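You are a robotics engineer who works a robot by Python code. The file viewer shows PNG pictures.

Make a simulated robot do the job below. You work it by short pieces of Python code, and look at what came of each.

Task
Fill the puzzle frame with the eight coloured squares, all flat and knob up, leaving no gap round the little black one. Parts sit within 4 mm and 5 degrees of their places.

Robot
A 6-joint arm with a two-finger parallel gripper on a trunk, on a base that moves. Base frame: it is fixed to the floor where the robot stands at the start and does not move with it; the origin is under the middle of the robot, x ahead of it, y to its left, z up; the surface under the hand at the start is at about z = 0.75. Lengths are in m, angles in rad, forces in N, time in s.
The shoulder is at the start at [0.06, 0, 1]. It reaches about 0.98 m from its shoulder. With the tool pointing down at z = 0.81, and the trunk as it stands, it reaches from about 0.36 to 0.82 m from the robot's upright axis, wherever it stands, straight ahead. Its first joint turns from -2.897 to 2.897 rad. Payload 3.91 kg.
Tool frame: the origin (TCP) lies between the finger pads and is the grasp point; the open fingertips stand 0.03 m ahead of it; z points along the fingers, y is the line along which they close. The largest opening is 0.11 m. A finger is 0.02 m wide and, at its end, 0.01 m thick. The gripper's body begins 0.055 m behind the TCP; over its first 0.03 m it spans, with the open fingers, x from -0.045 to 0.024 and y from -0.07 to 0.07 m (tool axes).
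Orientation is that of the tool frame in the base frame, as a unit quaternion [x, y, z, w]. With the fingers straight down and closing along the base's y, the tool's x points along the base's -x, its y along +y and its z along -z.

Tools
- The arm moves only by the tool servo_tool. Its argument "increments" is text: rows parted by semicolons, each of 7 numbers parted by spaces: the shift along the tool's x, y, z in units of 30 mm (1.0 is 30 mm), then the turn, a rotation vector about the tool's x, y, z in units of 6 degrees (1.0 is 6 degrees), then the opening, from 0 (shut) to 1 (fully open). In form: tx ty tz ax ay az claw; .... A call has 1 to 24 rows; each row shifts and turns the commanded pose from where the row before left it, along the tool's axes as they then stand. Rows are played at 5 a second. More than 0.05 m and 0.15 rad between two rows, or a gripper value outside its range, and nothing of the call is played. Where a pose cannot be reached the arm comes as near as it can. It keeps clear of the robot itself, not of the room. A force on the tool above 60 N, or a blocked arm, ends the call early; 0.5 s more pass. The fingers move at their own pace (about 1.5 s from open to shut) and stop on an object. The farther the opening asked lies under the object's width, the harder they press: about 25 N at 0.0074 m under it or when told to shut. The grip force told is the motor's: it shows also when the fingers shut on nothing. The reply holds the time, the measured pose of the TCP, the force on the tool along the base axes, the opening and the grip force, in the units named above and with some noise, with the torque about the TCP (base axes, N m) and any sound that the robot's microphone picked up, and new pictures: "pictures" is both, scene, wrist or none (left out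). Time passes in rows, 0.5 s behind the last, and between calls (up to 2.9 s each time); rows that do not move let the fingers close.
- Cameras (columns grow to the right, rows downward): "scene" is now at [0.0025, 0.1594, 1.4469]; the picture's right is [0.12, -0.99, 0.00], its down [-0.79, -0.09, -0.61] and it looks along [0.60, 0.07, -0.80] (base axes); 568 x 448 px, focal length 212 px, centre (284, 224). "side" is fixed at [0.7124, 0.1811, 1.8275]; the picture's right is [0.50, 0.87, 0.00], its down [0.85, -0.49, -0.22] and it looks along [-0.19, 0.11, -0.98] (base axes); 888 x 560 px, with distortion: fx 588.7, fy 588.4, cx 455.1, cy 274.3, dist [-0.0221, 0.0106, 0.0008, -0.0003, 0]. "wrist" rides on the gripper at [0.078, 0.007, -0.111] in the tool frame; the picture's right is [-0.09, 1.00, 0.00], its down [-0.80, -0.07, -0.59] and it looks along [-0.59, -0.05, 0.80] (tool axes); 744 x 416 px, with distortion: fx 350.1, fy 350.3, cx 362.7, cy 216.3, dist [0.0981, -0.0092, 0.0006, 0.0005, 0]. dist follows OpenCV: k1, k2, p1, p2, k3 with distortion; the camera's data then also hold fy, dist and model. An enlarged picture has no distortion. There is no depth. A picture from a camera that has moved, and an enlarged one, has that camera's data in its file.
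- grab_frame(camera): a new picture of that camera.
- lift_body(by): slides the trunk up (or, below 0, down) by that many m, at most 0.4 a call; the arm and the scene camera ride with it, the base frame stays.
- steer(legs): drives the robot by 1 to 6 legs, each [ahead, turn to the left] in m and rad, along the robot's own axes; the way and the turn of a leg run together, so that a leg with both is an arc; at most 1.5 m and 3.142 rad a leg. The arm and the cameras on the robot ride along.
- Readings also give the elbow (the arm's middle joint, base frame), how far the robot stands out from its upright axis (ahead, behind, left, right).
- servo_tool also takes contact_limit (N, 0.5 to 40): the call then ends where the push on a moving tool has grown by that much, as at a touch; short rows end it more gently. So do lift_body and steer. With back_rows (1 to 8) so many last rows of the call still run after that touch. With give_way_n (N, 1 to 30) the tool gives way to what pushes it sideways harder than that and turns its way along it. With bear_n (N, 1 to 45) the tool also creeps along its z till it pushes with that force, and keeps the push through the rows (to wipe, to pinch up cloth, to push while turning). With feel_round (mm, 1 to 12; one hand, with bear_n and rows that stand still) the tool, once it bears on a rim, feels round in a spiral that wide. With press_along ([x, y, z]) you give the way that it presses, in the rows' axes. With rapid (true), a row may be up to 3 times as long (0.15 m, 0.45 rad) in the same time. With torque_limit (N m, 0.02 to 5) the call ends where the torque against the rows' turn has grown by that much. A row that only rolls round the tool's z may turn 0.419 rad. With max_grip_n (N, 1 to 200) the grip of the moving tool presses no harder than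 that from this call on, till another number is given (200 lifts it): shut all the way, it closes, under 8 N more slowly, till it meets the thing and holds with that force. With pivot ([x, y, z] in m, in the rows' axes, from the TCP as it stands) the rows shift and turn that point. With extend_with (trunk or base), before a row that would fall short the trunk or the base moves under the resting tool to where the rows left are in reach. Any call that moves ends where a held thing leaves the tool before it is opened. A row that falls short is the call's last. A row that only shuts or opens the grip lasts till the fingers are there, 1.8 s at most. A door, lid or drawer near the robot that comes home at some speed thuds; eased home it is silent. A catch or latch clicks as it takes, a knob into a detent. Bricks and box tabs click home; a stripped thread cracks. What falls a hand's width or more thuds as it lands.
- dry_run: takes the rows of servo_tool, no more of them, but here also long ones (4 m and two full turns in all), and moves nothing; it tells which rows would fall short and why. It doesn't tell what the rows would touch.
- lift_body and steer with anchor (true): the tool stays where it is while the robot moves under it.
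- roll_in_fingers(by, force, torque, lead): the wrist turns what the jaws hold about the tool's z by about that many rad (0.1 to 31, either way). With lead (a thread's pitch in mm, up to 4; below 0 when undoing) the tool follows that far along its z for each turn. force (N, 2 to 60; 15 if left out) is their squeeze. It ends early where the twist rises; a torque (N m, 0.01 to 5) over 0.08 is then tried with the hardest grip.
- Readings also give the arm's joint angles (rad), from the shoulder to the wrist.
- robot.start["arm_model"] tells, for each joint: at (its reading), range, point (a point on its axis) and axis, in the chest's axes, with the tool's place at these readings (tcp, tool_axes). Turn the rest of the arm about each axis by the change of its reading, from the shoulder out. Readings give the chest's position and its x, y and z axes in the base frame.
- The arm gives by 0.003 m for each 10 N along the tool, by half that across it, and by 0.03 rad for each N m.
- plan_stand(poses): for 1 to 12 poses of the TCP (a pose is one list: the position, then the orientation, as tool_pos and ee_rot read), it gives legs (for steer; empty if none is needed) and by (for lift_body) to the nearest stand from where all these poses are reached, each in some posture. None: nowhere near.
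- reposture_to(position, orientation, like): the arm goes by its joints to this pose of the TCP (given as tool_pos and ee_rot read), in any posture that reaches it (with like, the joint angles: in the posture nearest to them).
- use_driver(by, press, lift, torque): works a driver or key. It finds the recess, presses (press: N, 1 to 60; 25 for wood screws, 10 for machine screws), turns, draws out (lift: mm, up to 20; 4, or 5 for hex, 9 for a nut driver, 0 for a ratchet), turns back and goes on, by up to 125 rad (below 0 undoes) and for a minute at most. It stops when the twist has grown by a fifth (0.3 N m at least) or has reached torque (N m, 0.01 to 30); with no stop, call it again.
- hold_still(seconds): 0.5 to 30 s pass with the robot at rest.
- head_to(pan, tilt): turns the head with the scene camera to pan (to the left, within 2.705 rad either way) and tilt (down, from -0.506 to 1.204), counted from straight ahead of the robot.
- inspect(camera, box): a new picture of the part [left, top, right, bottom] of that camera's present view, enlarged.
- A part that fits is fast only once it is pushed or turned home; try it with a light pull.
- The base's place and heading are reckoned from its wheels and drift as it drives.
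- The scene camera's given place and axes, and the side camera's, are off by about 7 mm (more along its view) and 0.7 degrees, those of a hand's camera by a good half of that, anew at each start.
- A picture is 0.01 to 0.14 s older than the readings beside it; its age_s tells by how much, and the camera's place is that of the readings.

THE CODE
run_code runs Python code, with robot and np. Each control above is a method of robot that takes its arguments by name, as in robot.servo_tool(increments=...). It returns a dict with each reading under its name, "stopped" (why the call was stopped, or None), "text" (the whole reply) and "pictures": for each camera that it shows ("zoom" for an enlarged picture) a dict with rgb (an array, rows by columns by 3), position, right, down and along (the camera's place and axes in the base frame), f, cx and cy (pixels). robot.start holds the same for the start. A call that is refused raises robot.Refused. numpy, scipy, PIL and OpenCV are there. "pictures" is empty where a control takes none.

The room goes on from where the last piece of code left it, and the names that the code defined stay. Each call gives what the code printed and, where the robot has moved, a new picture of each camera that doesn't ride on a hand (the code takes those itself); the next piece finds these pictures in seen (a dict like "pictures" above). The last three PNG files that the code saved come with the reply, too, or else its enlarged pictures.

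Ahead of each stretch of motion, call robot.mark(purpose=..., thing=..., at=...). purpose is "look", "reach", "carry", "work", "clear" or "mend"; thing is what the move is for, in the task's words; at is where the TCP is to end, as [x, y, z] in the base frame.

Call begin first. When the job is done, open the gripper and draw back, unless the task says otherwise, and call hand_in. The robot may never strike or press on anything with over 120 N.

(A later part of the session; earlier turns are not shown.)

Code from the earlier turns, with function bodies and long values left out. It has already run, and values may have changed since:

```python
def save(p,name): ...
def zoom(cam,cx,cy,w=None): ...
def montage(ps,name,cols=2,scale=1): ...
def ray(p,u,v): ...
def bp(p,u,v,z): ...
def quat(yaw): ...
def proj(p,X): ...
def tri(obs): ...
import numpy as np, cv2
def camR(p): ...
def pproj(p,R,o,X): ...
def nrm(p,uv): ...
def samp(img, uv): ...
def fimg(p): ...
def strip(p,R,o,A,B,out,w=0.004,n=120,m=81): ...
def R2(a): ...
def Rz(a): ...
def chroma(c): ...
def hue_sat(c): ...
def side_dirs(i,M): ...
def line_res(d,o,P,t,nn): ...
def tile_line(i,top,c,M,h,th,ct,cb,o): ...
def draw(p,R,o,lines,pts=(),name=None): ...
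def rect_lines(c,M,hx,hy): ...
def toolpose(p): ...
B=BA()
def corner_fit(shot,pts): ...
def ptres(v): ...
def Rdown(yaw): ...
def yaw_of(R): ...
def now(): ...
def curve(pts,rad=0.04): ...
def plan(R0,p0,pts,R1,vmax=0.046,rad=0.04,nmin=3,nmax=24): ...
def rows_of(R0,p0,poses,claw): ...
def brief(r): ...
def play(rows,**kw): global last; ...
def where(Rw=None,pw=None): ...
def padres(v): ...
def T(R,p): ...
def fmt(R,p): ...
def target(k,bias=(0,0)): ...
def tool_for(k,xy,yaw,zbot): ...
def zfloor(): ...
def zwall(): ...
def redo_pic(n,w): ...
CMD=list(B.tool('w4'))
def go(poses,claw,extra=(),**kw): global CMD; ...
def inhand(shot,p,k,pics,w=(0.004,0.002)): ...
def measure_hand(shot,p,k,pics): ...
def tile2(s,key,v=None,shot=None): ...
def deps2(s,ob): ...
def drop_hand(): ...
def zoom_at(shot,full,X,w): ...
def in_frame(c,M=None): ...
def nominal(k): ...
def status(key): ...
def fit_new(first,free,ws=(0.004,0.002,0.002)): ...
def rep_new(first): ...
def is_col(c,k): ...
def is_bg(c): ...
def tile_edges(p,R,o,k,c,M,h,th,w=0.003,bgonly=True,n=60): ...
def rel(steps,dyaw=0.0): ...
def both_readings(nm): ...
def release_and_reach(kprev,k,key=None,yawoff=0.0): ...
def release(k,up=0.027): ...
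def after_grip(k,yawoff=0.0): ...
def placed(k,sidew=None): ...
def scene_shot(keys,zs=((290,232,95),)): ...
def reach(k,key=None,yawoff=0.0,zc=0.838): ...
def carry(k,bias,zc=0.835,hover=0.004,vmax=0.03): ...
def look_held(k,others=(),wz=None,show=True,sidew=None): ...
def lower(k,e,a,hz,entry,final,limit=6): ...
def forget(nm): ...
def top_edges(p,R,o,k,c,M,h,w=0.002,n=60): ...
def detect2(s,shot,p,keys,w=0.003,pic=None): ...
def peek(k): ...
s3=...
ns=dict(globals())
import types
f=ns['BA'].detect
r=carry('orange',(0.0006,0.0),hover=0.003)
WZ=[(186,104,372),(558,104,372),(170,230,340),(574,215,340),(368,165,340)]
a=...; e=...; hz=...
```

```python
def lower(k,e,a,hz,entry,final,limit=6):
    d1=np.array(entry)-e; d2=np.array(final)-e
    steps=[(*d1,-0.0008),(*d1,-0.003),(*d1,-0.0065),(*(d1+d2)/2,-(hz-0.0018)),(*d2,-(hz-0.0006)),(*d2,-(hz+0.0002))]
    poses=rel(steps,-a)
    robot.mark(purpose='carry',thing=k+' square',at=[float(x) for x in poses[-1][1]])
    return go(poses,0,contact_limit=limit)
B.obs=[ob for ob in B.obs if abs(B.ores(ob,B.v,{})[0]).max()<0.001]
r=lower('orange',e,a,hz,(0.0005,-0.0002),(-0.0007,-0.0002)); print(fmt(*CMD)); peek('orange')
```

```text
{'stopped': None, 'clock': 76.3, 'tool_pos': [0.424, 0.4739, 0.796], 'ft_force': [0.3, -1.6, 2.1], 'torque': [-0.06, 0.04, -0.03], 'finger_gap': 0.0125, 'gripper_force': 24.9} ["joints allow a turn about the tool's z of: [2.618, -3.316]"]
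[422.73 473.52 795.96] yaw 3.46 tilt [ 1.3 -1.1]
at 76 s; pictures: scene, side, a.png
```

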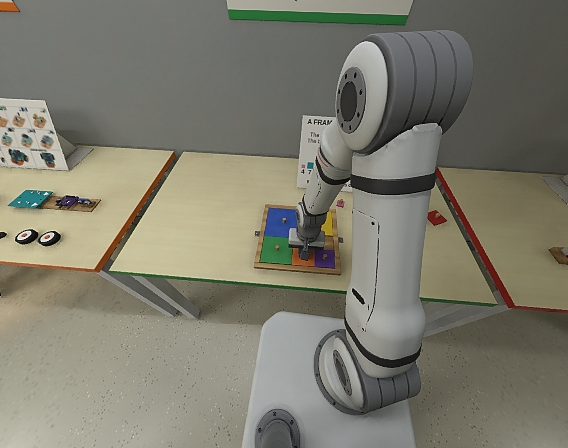

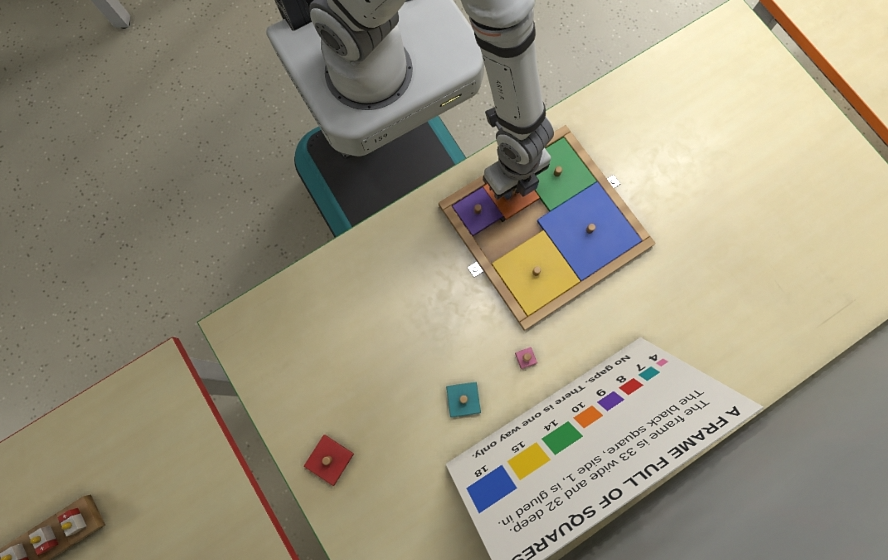

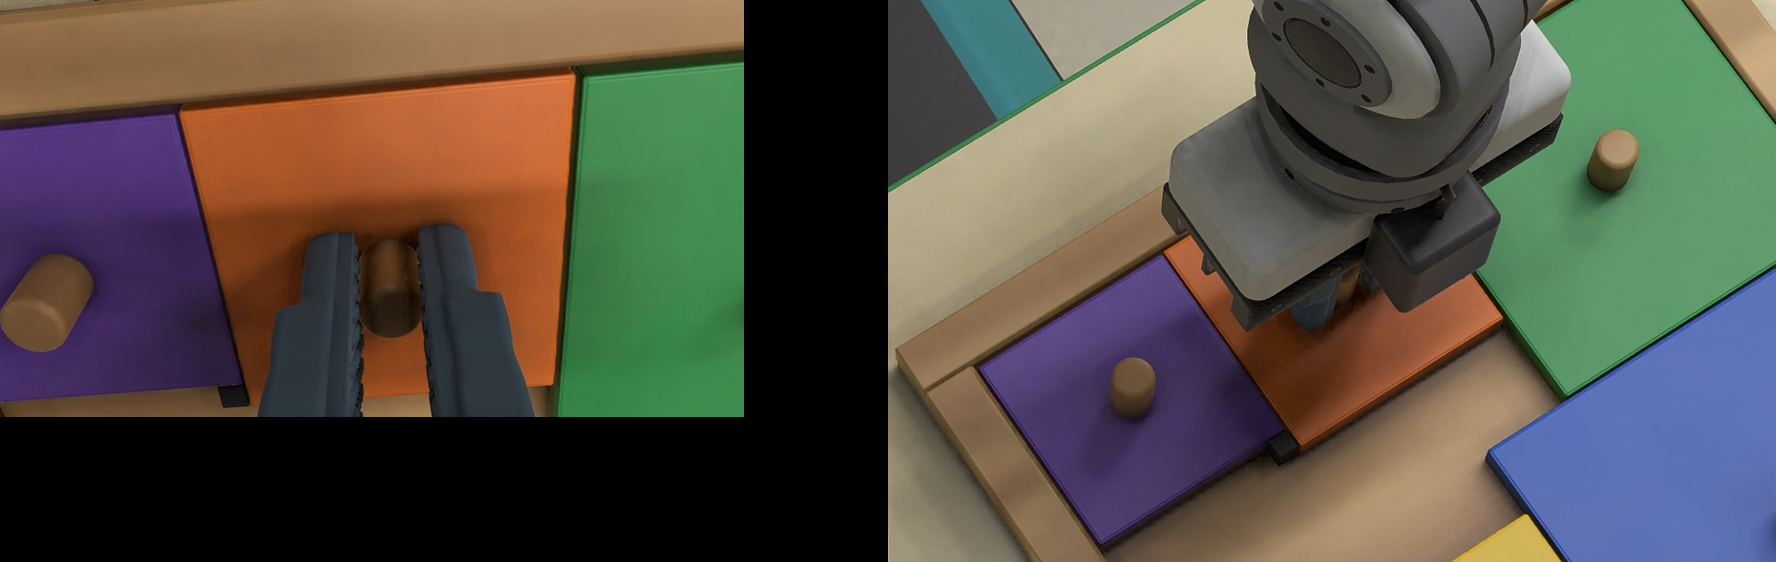

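```python
r=release('orange')
if r['stopped'] is None: r=reach('red')
if r is not None: montage([after_grip('red'),placed('orange')],'a.png')
```

```text
{'stopped': None, 'clock': 77.9, 'tool_pos': [0.4222, 0.4739, 0.8215], 'ft_force': [-0.9, -0.6, -0.4], 'torque': [-0.04, 0.01, 0.01], 'finger_gap': 0.0337, 'gripper_force': 0.1} ["joints allow a turn about the tool's z of: [2.618, -3.316]"]
{'stopped': None, 'clock': 83.1, 'tool_pos': [0.6896, -0.0564, 0.7891], 'ft_force': [-0.1, 0.3, 1.2], 'torque': [-0.02, 0.0, -0.03], 'finger_gap': 0.0128, 'gripper_force': 25.2} ["joints allow a turn about the tool's z of: [4.014, -1.92]"]
 pic 96 w19 red1t(-0.02,+0.02) red2b(-0.03,+0.01) red3t(+0.04,-0.04)
red@hand [-1.    0.11 30.33  0.23  1.3  11.8 ] +- [0.25 0.08 0.28 5.8  5.52 2.77]
[688.86 -56.73 789.15] yaw 28.60 tilt [3.7 1.1] | cmd [689.73 -55.8  790.02] yaw 28.89 tilt [0. 0.]
 pic 97 side ora0t(-0.05,-0.17) ora1t(-0.07,-0.02) ora2t(-0.04,-0.04) ora3t(-0.09,-0.15)
orange@in off place (far,left) mm [ 0.33 -0.44] deg 0.11 above floor 0.0 tilt [0. 0.]
at 83 s; pictures: scene, side, a.png
```

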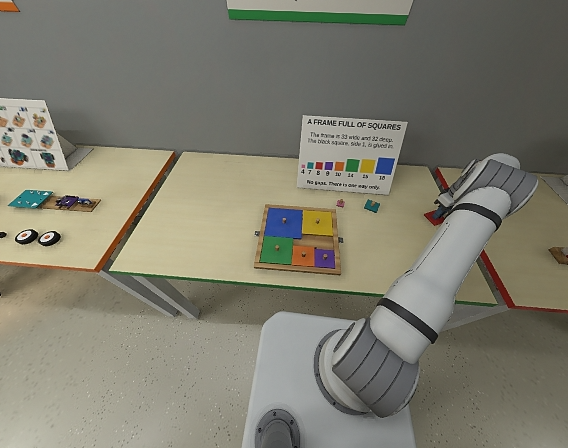

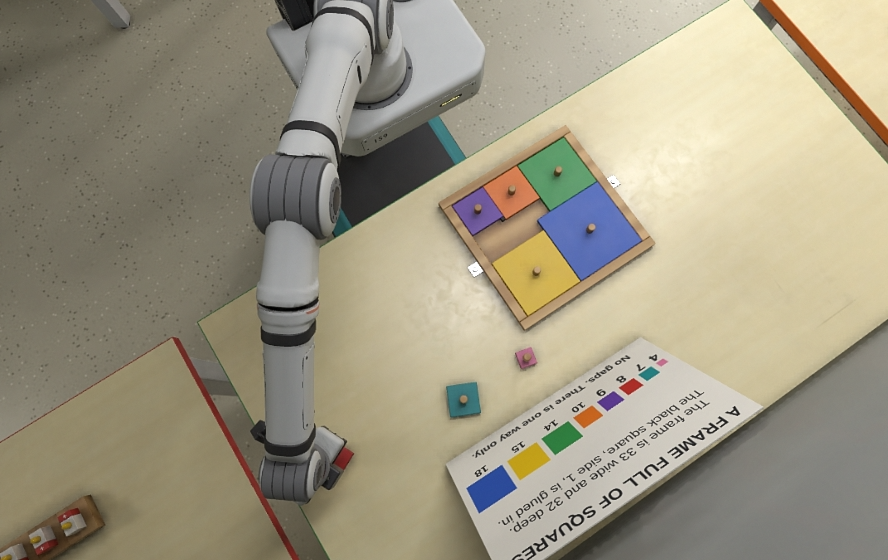

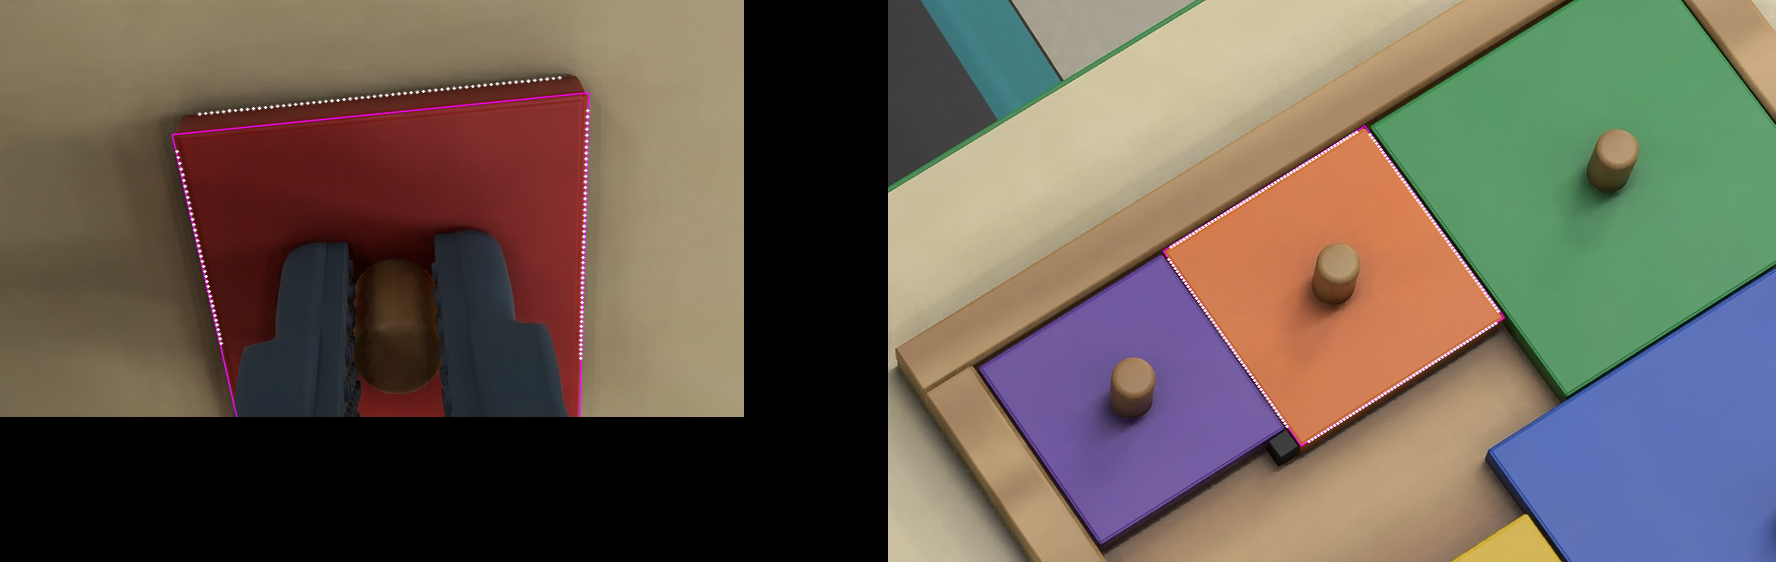

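```python
r=carry('red',(0.0001,-0.0004),hover=0.003)
if r['stopped'] is None: e,a,hz=look_held('red',['blue@in','yellow@in','green@in','purple@in','orange@in'],wz=WZ)
```

```text
{'stopped': None, 'clock': 88.3, 'tool_pos': [0.4923, 0.3989, 0.8058], 'ft_force': [0.1, -0.4, -0.4], 'torque': [0.04, 0.02, 0.01], 'finger_gap': 0.0128, 'gripper_force': 25.2} ["joints allow a turn about the tool's z of: [2.793, -2.967]"]
 pic 98 w20 fra3o(-0.06,-0.03) red2b(+0.25,+0.25) red3t(+0.06,-0.18) pur0t(+0.04,+0.11) pur3t(+0.08,+0.12)
 pic 99 w20 bla0t(-0.19,-0.15) bla1t(+0.72,+0.71) red1t(-0.12,+0.07) red2b(-0.04,+0.08) blu2t(-0.68,-0.50) blu3t(-0.15,-0.11) gre0t(-0.00,+0.02) pur0t(+0.13,+0.11) pur1t(-0.23,-0.20) ora0t(-0.18,-0.15) ora1t(-0.14,-0.15) ora3t(-0.09,-0.08)
 pic 100 w20 fra3o(-0.05,-0.05) red3t(+0.06,-0.15)
 pic 101 w20 red1t(-0.08,+0.02) blu2t(-0.68,-0.48) blu3t(-0.14,-0.01) yel1t(-0.02,-0.02) gre0t(-0.00,-0.00)
 pic 102 w20 fra3o(-0.04,-0.00) bla0t(-0.30,-0.14) bla1t(+0.73,+0.67) red0t(+0.11,+0.10) red1t(-0.12,+0.05) red2b(+0.08,+0.32) red3t(+0.07,-0.12) yel1t(-0.02,-0.00) pur0t(+0.07,+0.15) pur3t(+0.09,+0.16) ora0t(-0.16,-0.15)
 pic 103 side red0b(+0.25,-0.31)
s_w20 [ 0.58 -0.01 -0.22 -0.53  0.72 -0.72] +- [0.08 0.08 0.12 1.1  1.21 0.57]
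red@hand [-0.79  0.09 30.09  1.28 -1.61 12.06] +- [0.14 0.06 0.17 5.57 3.94 1.97]
[492.1  399.61 807.51] yaw 2.42 tilt [3.7 4.6] | cmd [491.36 398.34 807.  ] yaw 2.66 tilt [ 1.3 -0.2]
red@hand off place (far,left) mm [0.79 0.95] deg -0.23 above floor 12.33 tilt [-5.2 -6. ]
at 88 s; pictures: scene, side, a.png
```

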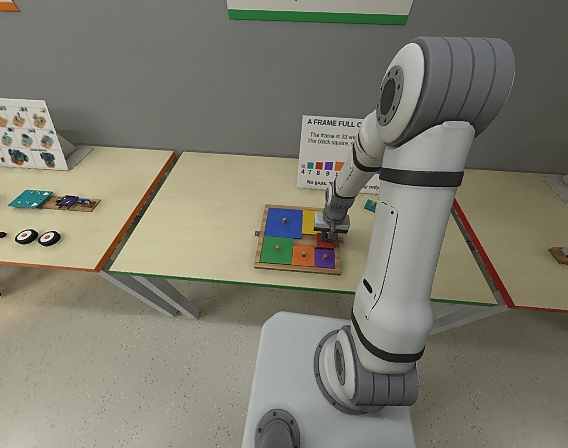

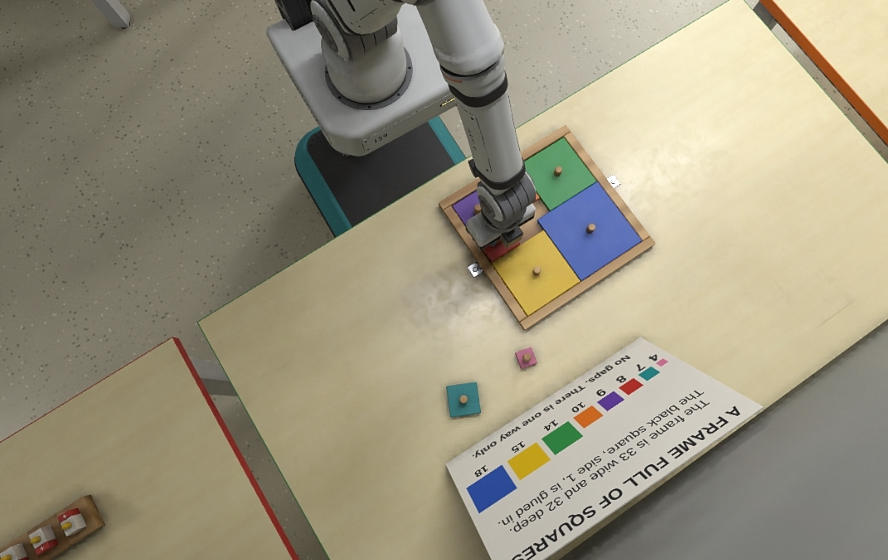

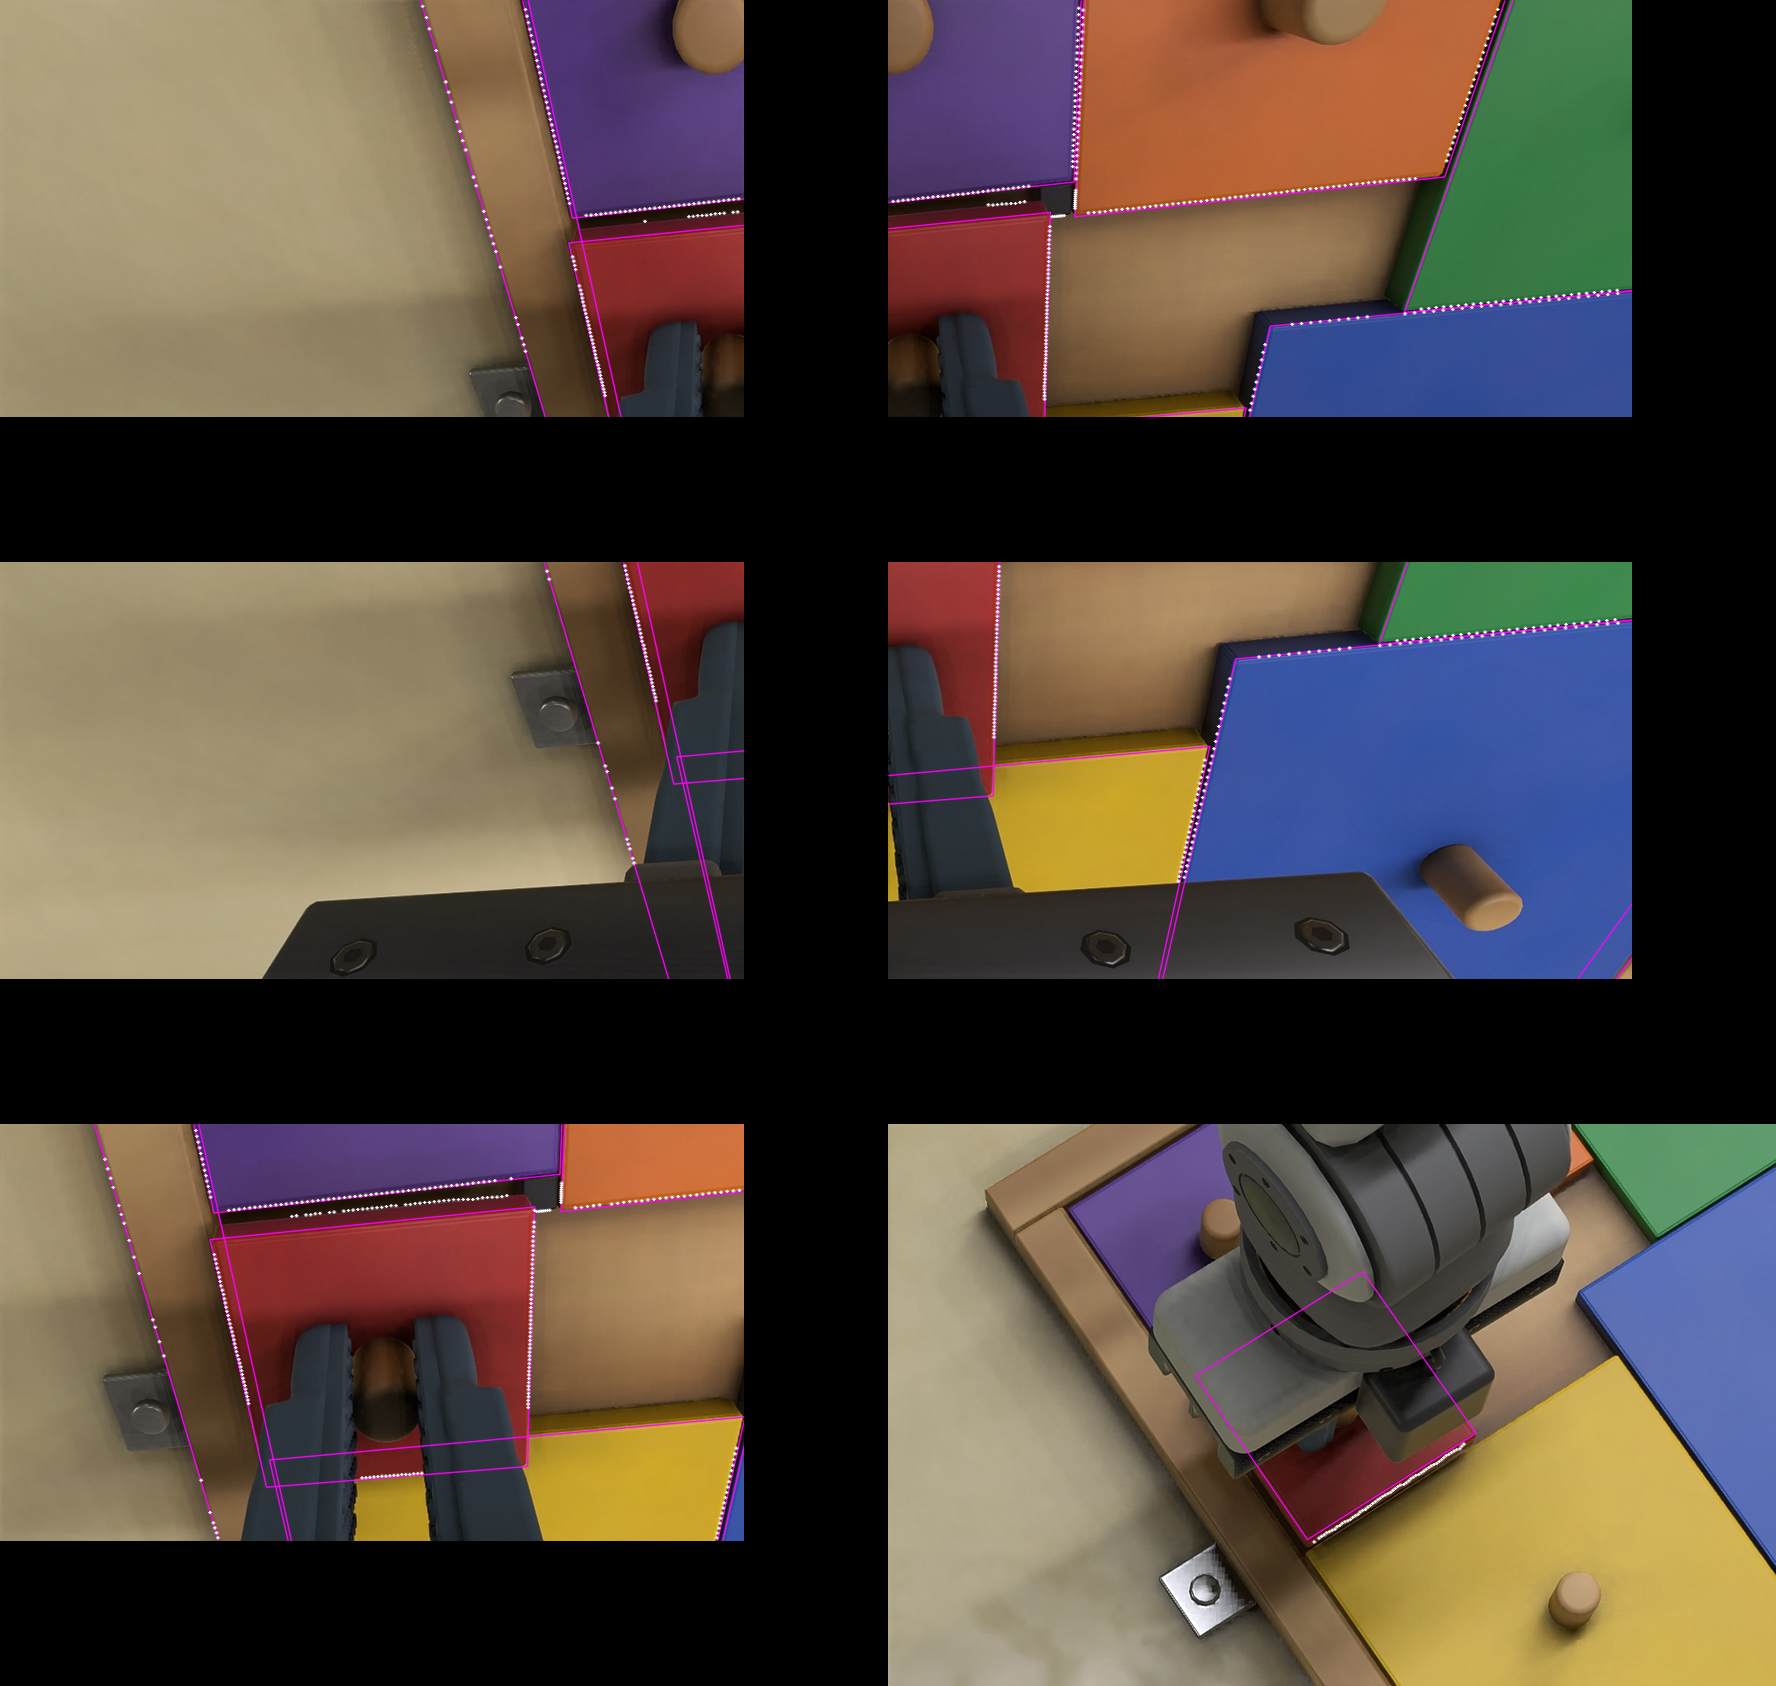

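```python
r=lower('red',e,a,hz,(0.0001,0.0001),(-0.0003,0.0)); print(fmt(*CMD)); peek('red')
```

```text
{'stopped': None, 'clock': 89.9, 'tool_pos': [0.4919, 0.399, 0.795], 'ft_force': [1.0, -0.5, 0.5], 'torque': [-0.04, 0.03, -0.03], 'finger_gap': 0.0128, 'gripper_force': 24.6} ["joints allow a turn about the tool's z of: [2.967, -2.967]"]
[490.33 397.33 794.47] yaw 2.90 tilt [ 1.3 -0.2]
at 90 s; pictures: scene, side, a.png
```

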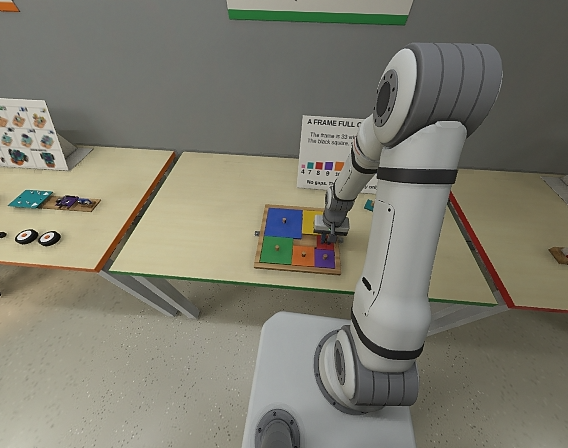

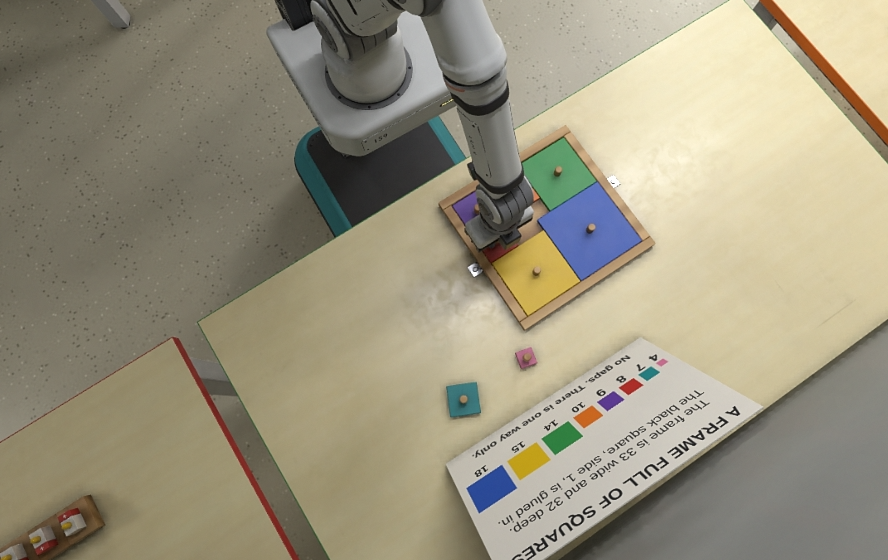

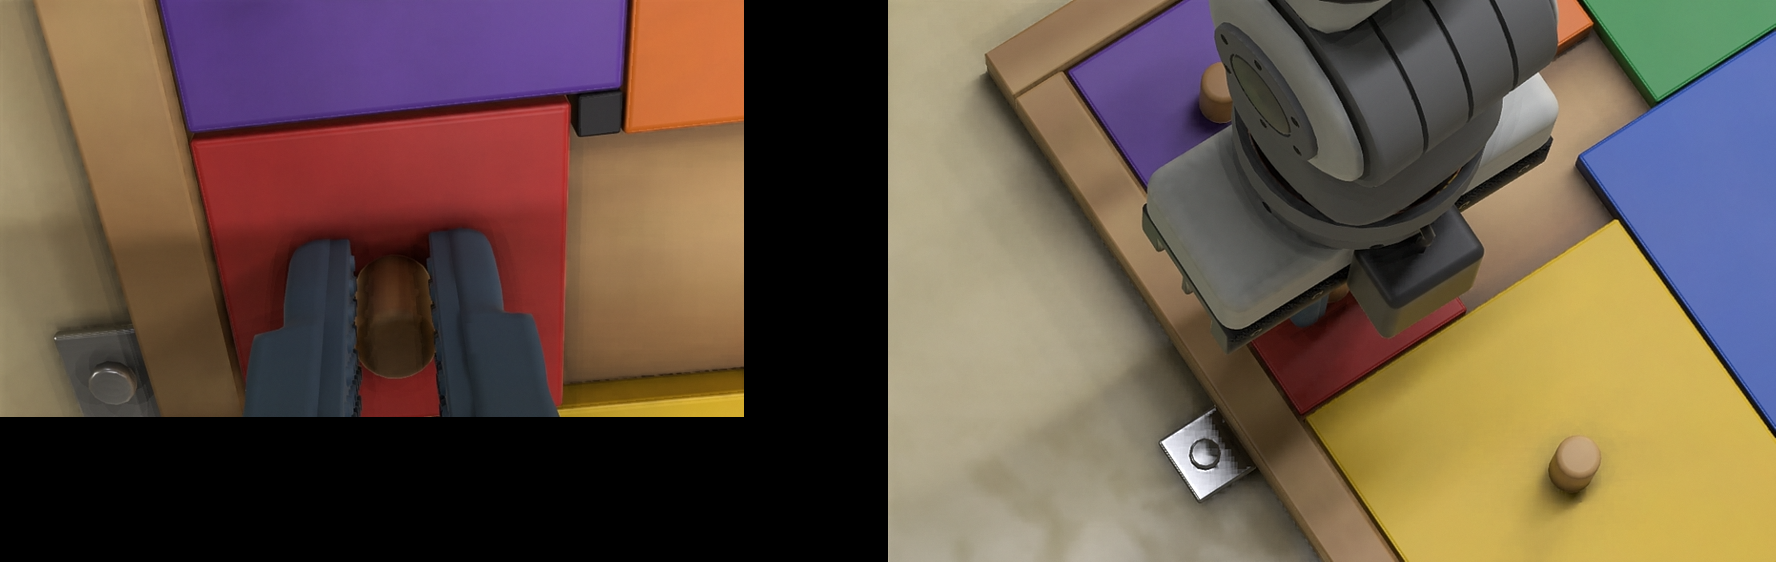

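```python
r=release('red')
if r['stopped'] is None: r=reach('teal')
if r is not None: montage([after_grip('teal'),placed('red'),placed('blue'),placed('yellow')],'a.png')
```

```text
{'stopped': None, 'clock': 91.6, 'tool_pos': [0.4922, 0.3978, 0.822], 'ft_force': [0.5, -0.1, 0.8], 'torque': [0.01, 0.0, 0.01], 'finger_gap': 0.0334, 'gripper_force': 0.0} ["joints allow a turn about the tool's z of: [2.793, -2.967]"]
{'stopped': None, 'clock': 95.3, 'tool_pos': [0.7172, 0.199, 0.7897], 'ft_force': [0.0, -0.1, 0.7], 'torque': [-0.03, -0.02, 0.03], 'finger_gap': 0.0124, 'gripper_force': 25.4} ["joints allow a turn about the tool's z of: [2.793, -3.142]"]
 pic 104 w21 tea1t(-0.02,+0.01) tea2b(+0.01,-0.02) tea3t(+0.01,-0.02)
teal@hand [-0.2  -0.09 31.39 -0.17  0.45  2.83] +- [0.26 0.07 0.31 5.85 5.74 3.39]
[716.46 198.73 790.24] yaw -21.82 tilt [3.7 4. ] | cmd [716.54 200.29 790.02] yaw -21.74 tilt [0. 0.]
 pic 105 side red0t(-0.17,-0.33) red1t(-0.61,-0.03) red2t(-0.03,-0.12) red3t(-0.31,-0.51)
red@in off place (far,left) mm [ 0.41 -0.6 ] deg -0.08 above floor 0.0 tilt [0. 0.]
 pic 106 side blu0t(-0.19,-0.05) blu1t(-0.11,-0.05) blu2t(-0.41,-0.32) blu3t(-0.24,-0.21)
blue@in off place (far,left) mm [0.23 0.56] deg 0.09 above floor 0.0 tilt [0. 0.]
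 pic 107 side yel0t(-0.25,-0.27) yel1t(-0.03,+0.00) yel2t(-0.12,+0.02) yel3t(-0.10,-0.15)
yellow@in off place (far,left) mm [0.4  0.35] deg 0.12 above floor 0.0 tilt [0. 0.]
at 95 s; pictures: scene, side, a.png
```

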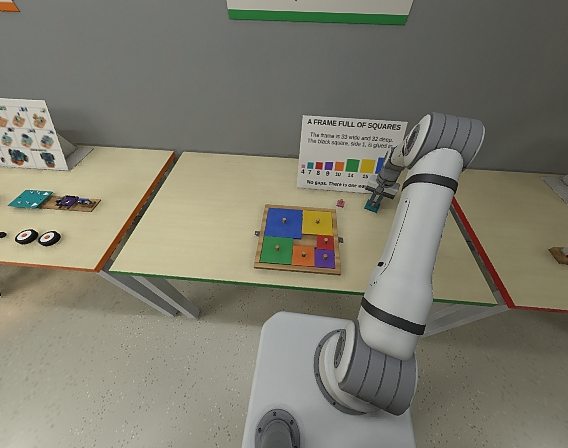

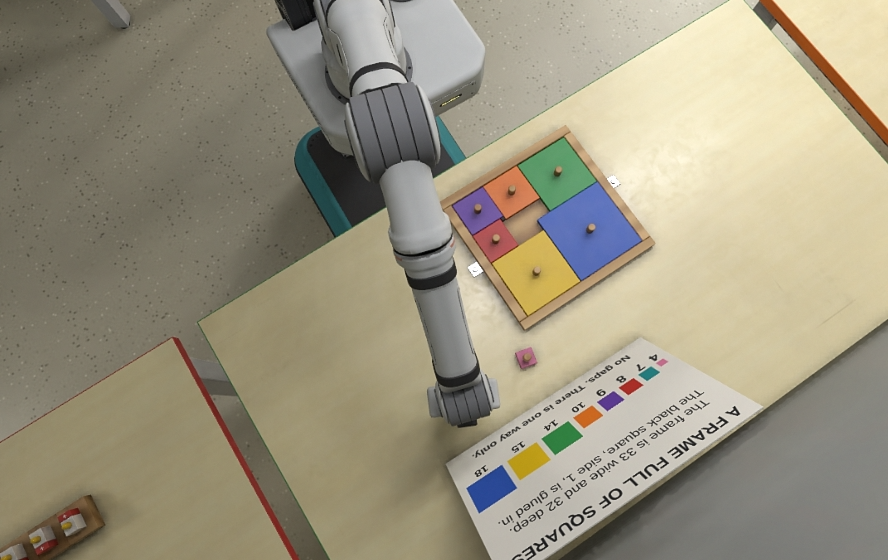

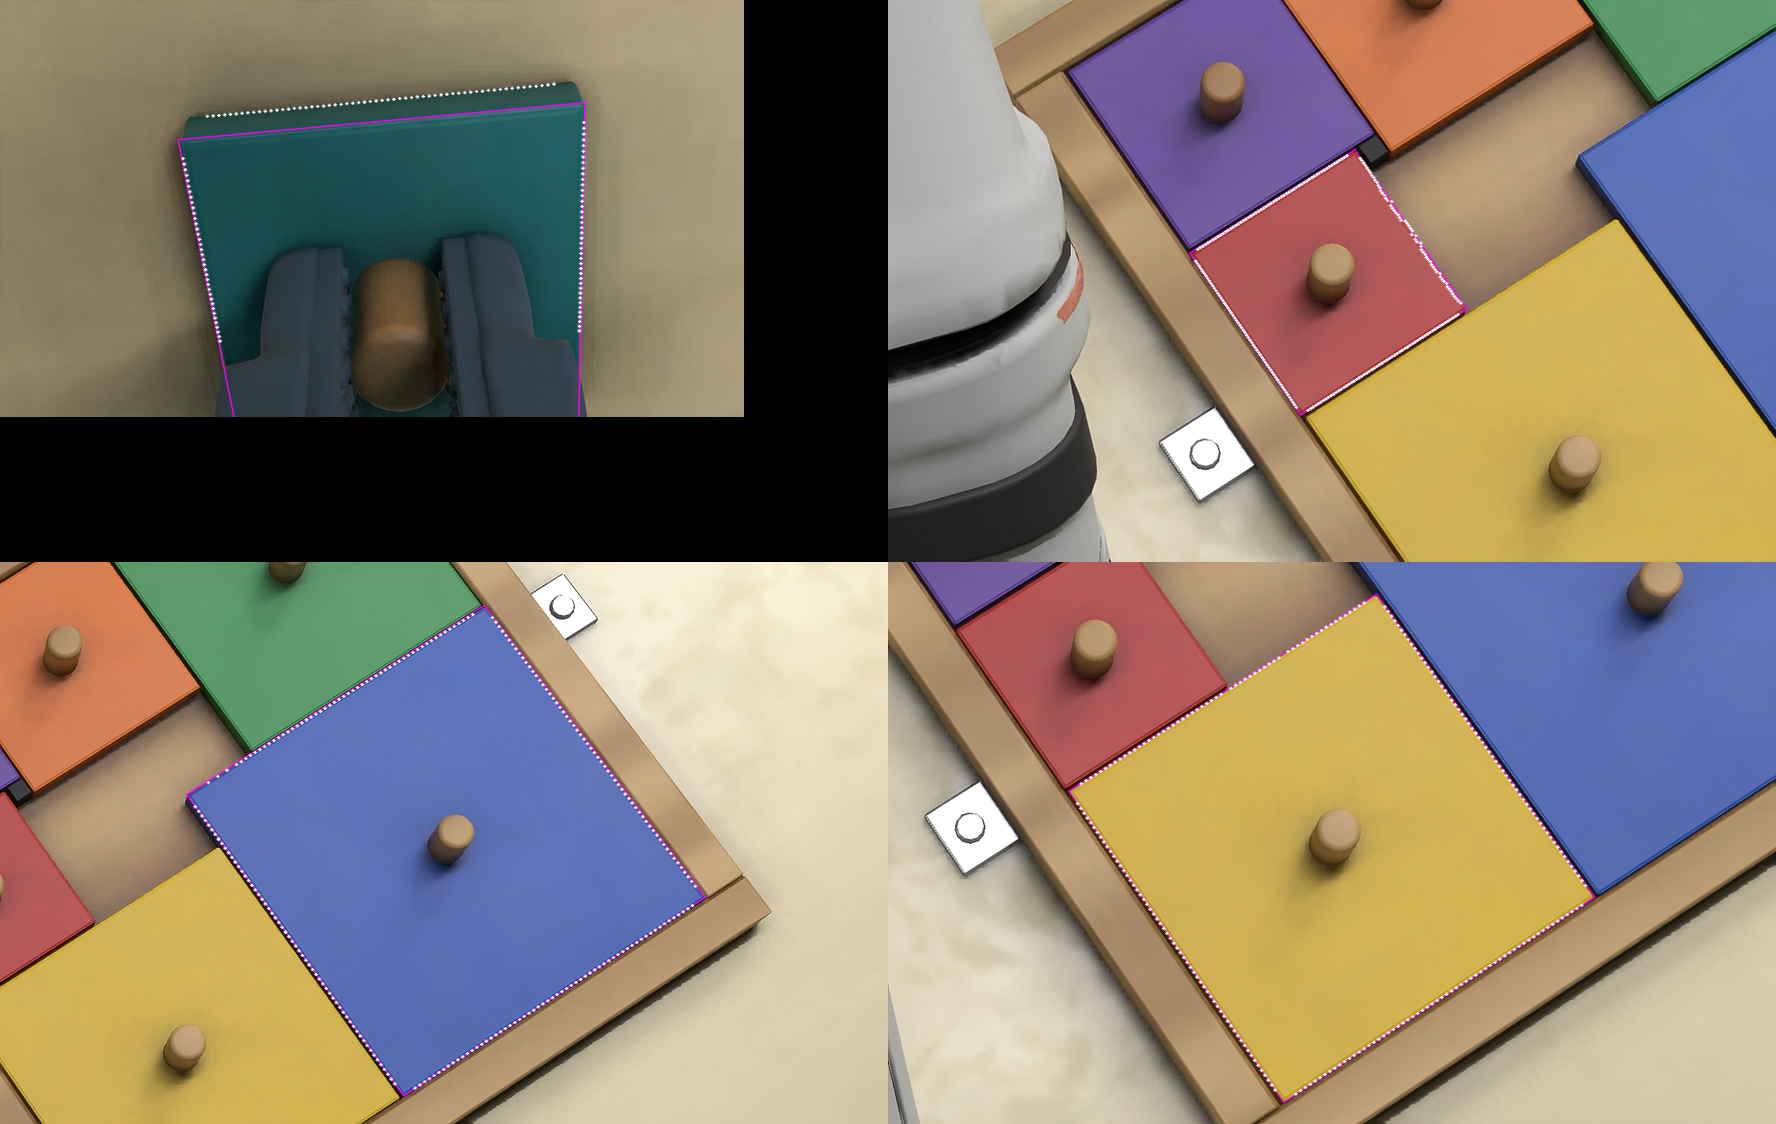

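```python
r=carry('teal',(-0.0003,-0.0008),hover=0.003)
if r['stopped'] is None: e,a,hz=look_held('teal',['blue@in','yellow@in','green@in','purple@in','orange@in','red@in'],wz=WZ)
```

```text
{'stopped': None, 'clock': 99.5, 'tool_pos': [0.4939, 0.4578, 0.8082], 'ft_force': [-0.3, -0.3, -0.3], 'torque': [-0.01, 0.0, -0.01], 'finger_gap': 0.0123, 'gripper_force': 24.9} ["joints allow a turn about the tool's z of: [2.793, -3.142]"]
 pic 108 w22 fra3o(-0.14,-0.10) bla1b(-0.37,-0.43) bla2b(-1.40,-1.51) bla3t(+1.42,+1.27) tea2b(+0.07,+0.00) tea3t(-0.06,+0.20) pur0t(-0.49,-0.20) pur1t(-0.34,-0.11) pur3t(+0.01,+0.20) ora0t(+0.03,+0.04) ora3t(-0.14,-0.04) red1t(-1.79,-0.21) red2t(-0.07,-0.22) red3t(-0.20,-0.06)
 pic 109 w22 tea1t(+0.18,-0.07) tea2b(-0.42,+0.17) blu1t(+0.07,+0.03) blu2t(-0.32,-0.24) gre0t(-0.04,-0.07) gre3t(-0.14,-0.16) ora0t(+0.09,-0.31) ora1t(+0.03,+0.00)
 pic 110 w22 fra3o(-0.12,-0.13) tea3t(-0.08,+0.13) yel3t(+0.09,+0.11) red0t(+0.10,+0.12) red1t(-1.18,-0.96) red3t(-0.19,-0.06)
 pic 111 w22 fra1o(-0.20,-0.21) tea1t(+0.17,-0.07) blu1t(+0.04,+0.03) blu2t(-0.30,-0.24) gre0t(-0.05,-0.08) gre3t(-0.18,-0.15)
 pic 112 w22 bla1b(-0.37,-0.45) bla2b(-1.43,-1.53) bla3t(+1.41,+1.18) tea0t(-0.05,-0.04) tea1t(+0.15,-0.07) tea2b(-0.34,+0.28) tea3t(-0.07,+0.19) blu2t(-0.29,-0.20) yel3t(+0.11,+0.10) gre0t(-0.05,-0.04) gre3t(-0.15,-0.17) pur0t(-0.44,-0.22) ora0t(+0.13,-0.26) ora3t(-0.07,-0.05) red0t(+0.11,+0.13) red1t(-1.46,-0.26) red2t(-0.08,-0.19) red3t(-0.03,-0.18)
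 pic 113 side tea0b(+0.56,+0.58)
s_w22 [-0.15  1.75  0.01  0.69  0.77  0.32] +- [0.06 0.07 0.07 0.59 0.96 0.46]
teal@hand [ 3.000e-01 -3.000e-02  3.018e+01  2.210e+00 -1.930e+00  4.200e+00] +- [0.15 0.06 0.19 5.62 4.38 2.64]
[493.63 458.83 807.64] yaw 3.03 tilt [ 2.1 -0.5] | cmd [492.29 458.2  808.07] yaw 3.18 tilt [0.4 0.2]
teal@hand off place (far,left) mm [ 0.62 -0.21] deg -0.07 above floor 12.36 tilt [-3.9 -1.9]
at 100 s; pictures: scene, side, a.png
```

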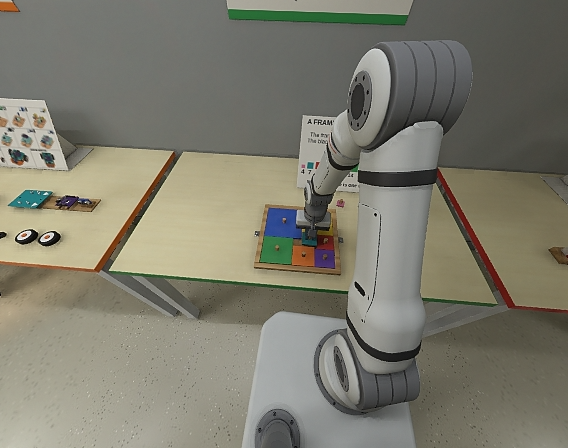

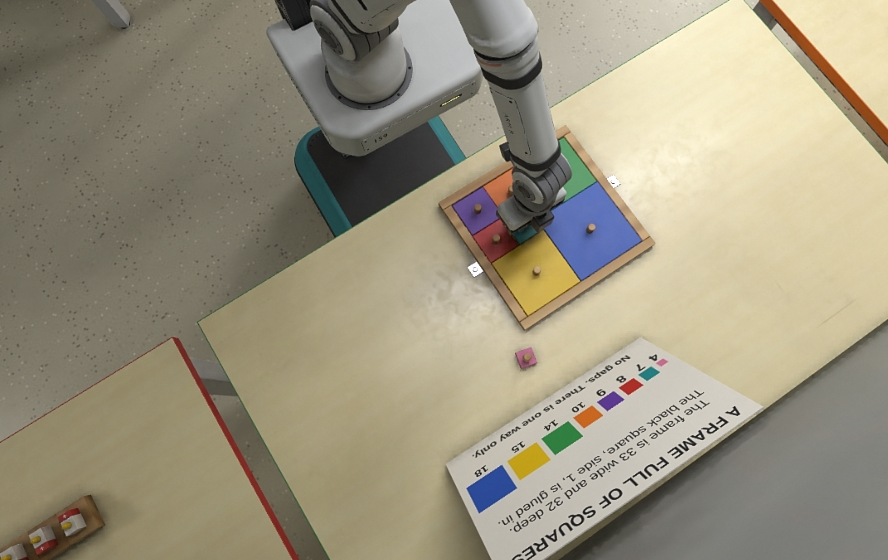

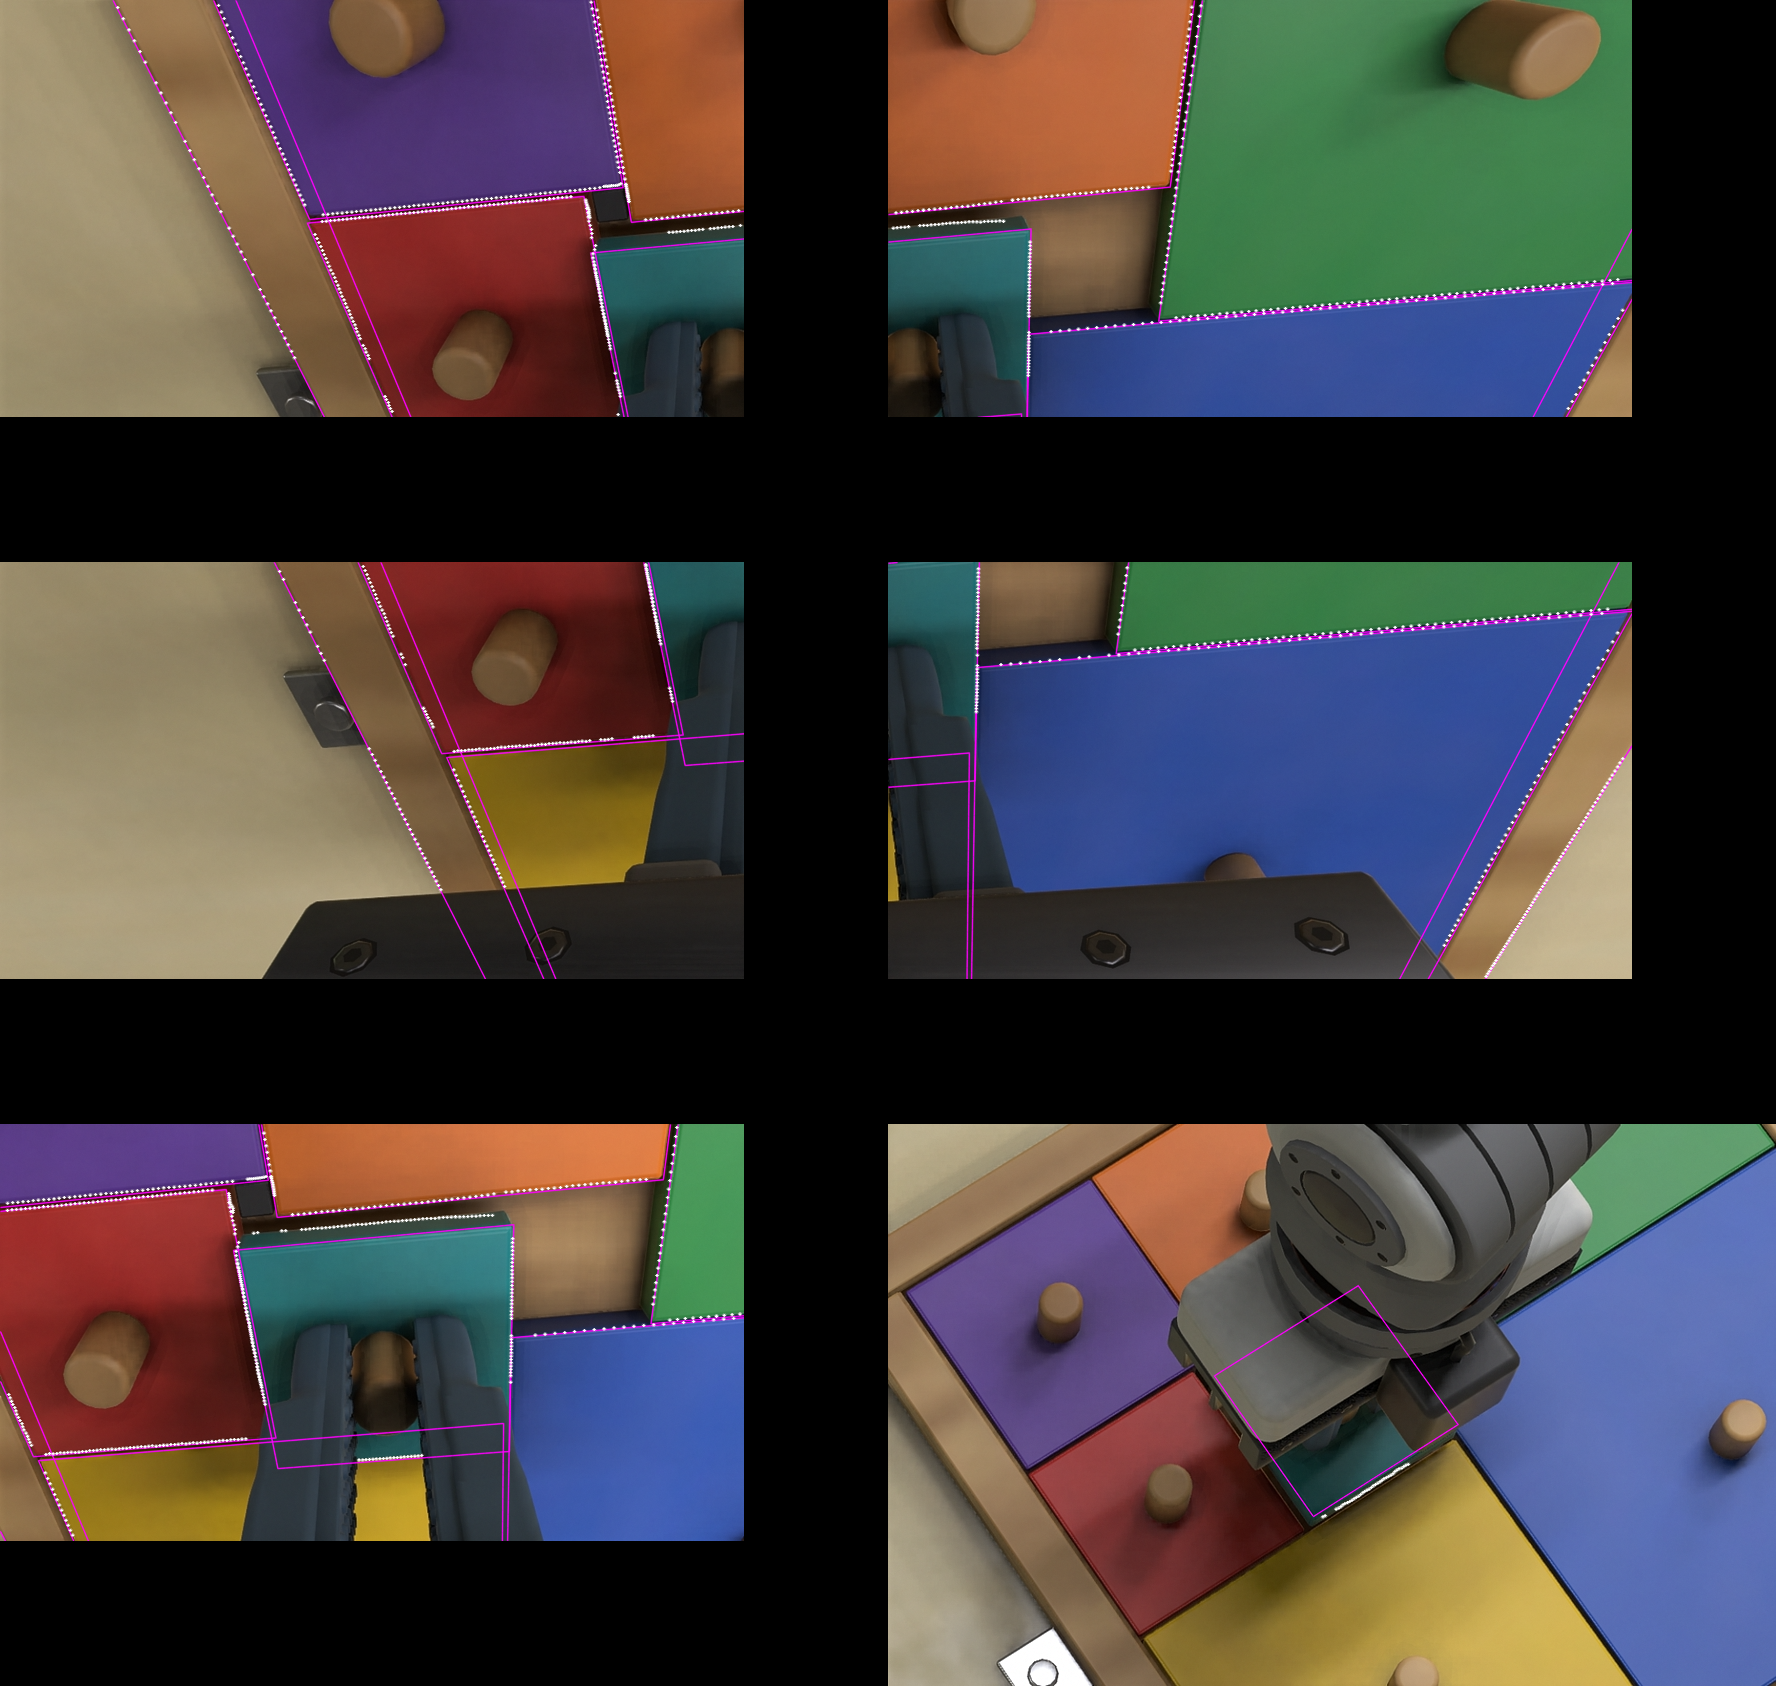

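```python
r=lower('teal',e,a,hz,(-0.0001,-0.0001),(-0.0004,-0.0002)); print(fmt(*CMD)); peek('teal')
```

```text
{'stopped': None, 'clock': 101.0, 'tool_pos': [0.4918, 0.4586, 0.7955], 'ft_force': [1.1, 0.1, 0.4], 'torque': [-0.01, 0.01, 0.0], 'finger_gap': 0.0123, 'gripper_force': 24.6} ["joints allow a turn about the tool's z of: [2.793, -3.142]"]
[491.28 458.14 795.51] yaw 3.25 tilt [0.4 0.2]
at 101 s; pictures: scene, side, a.png
```

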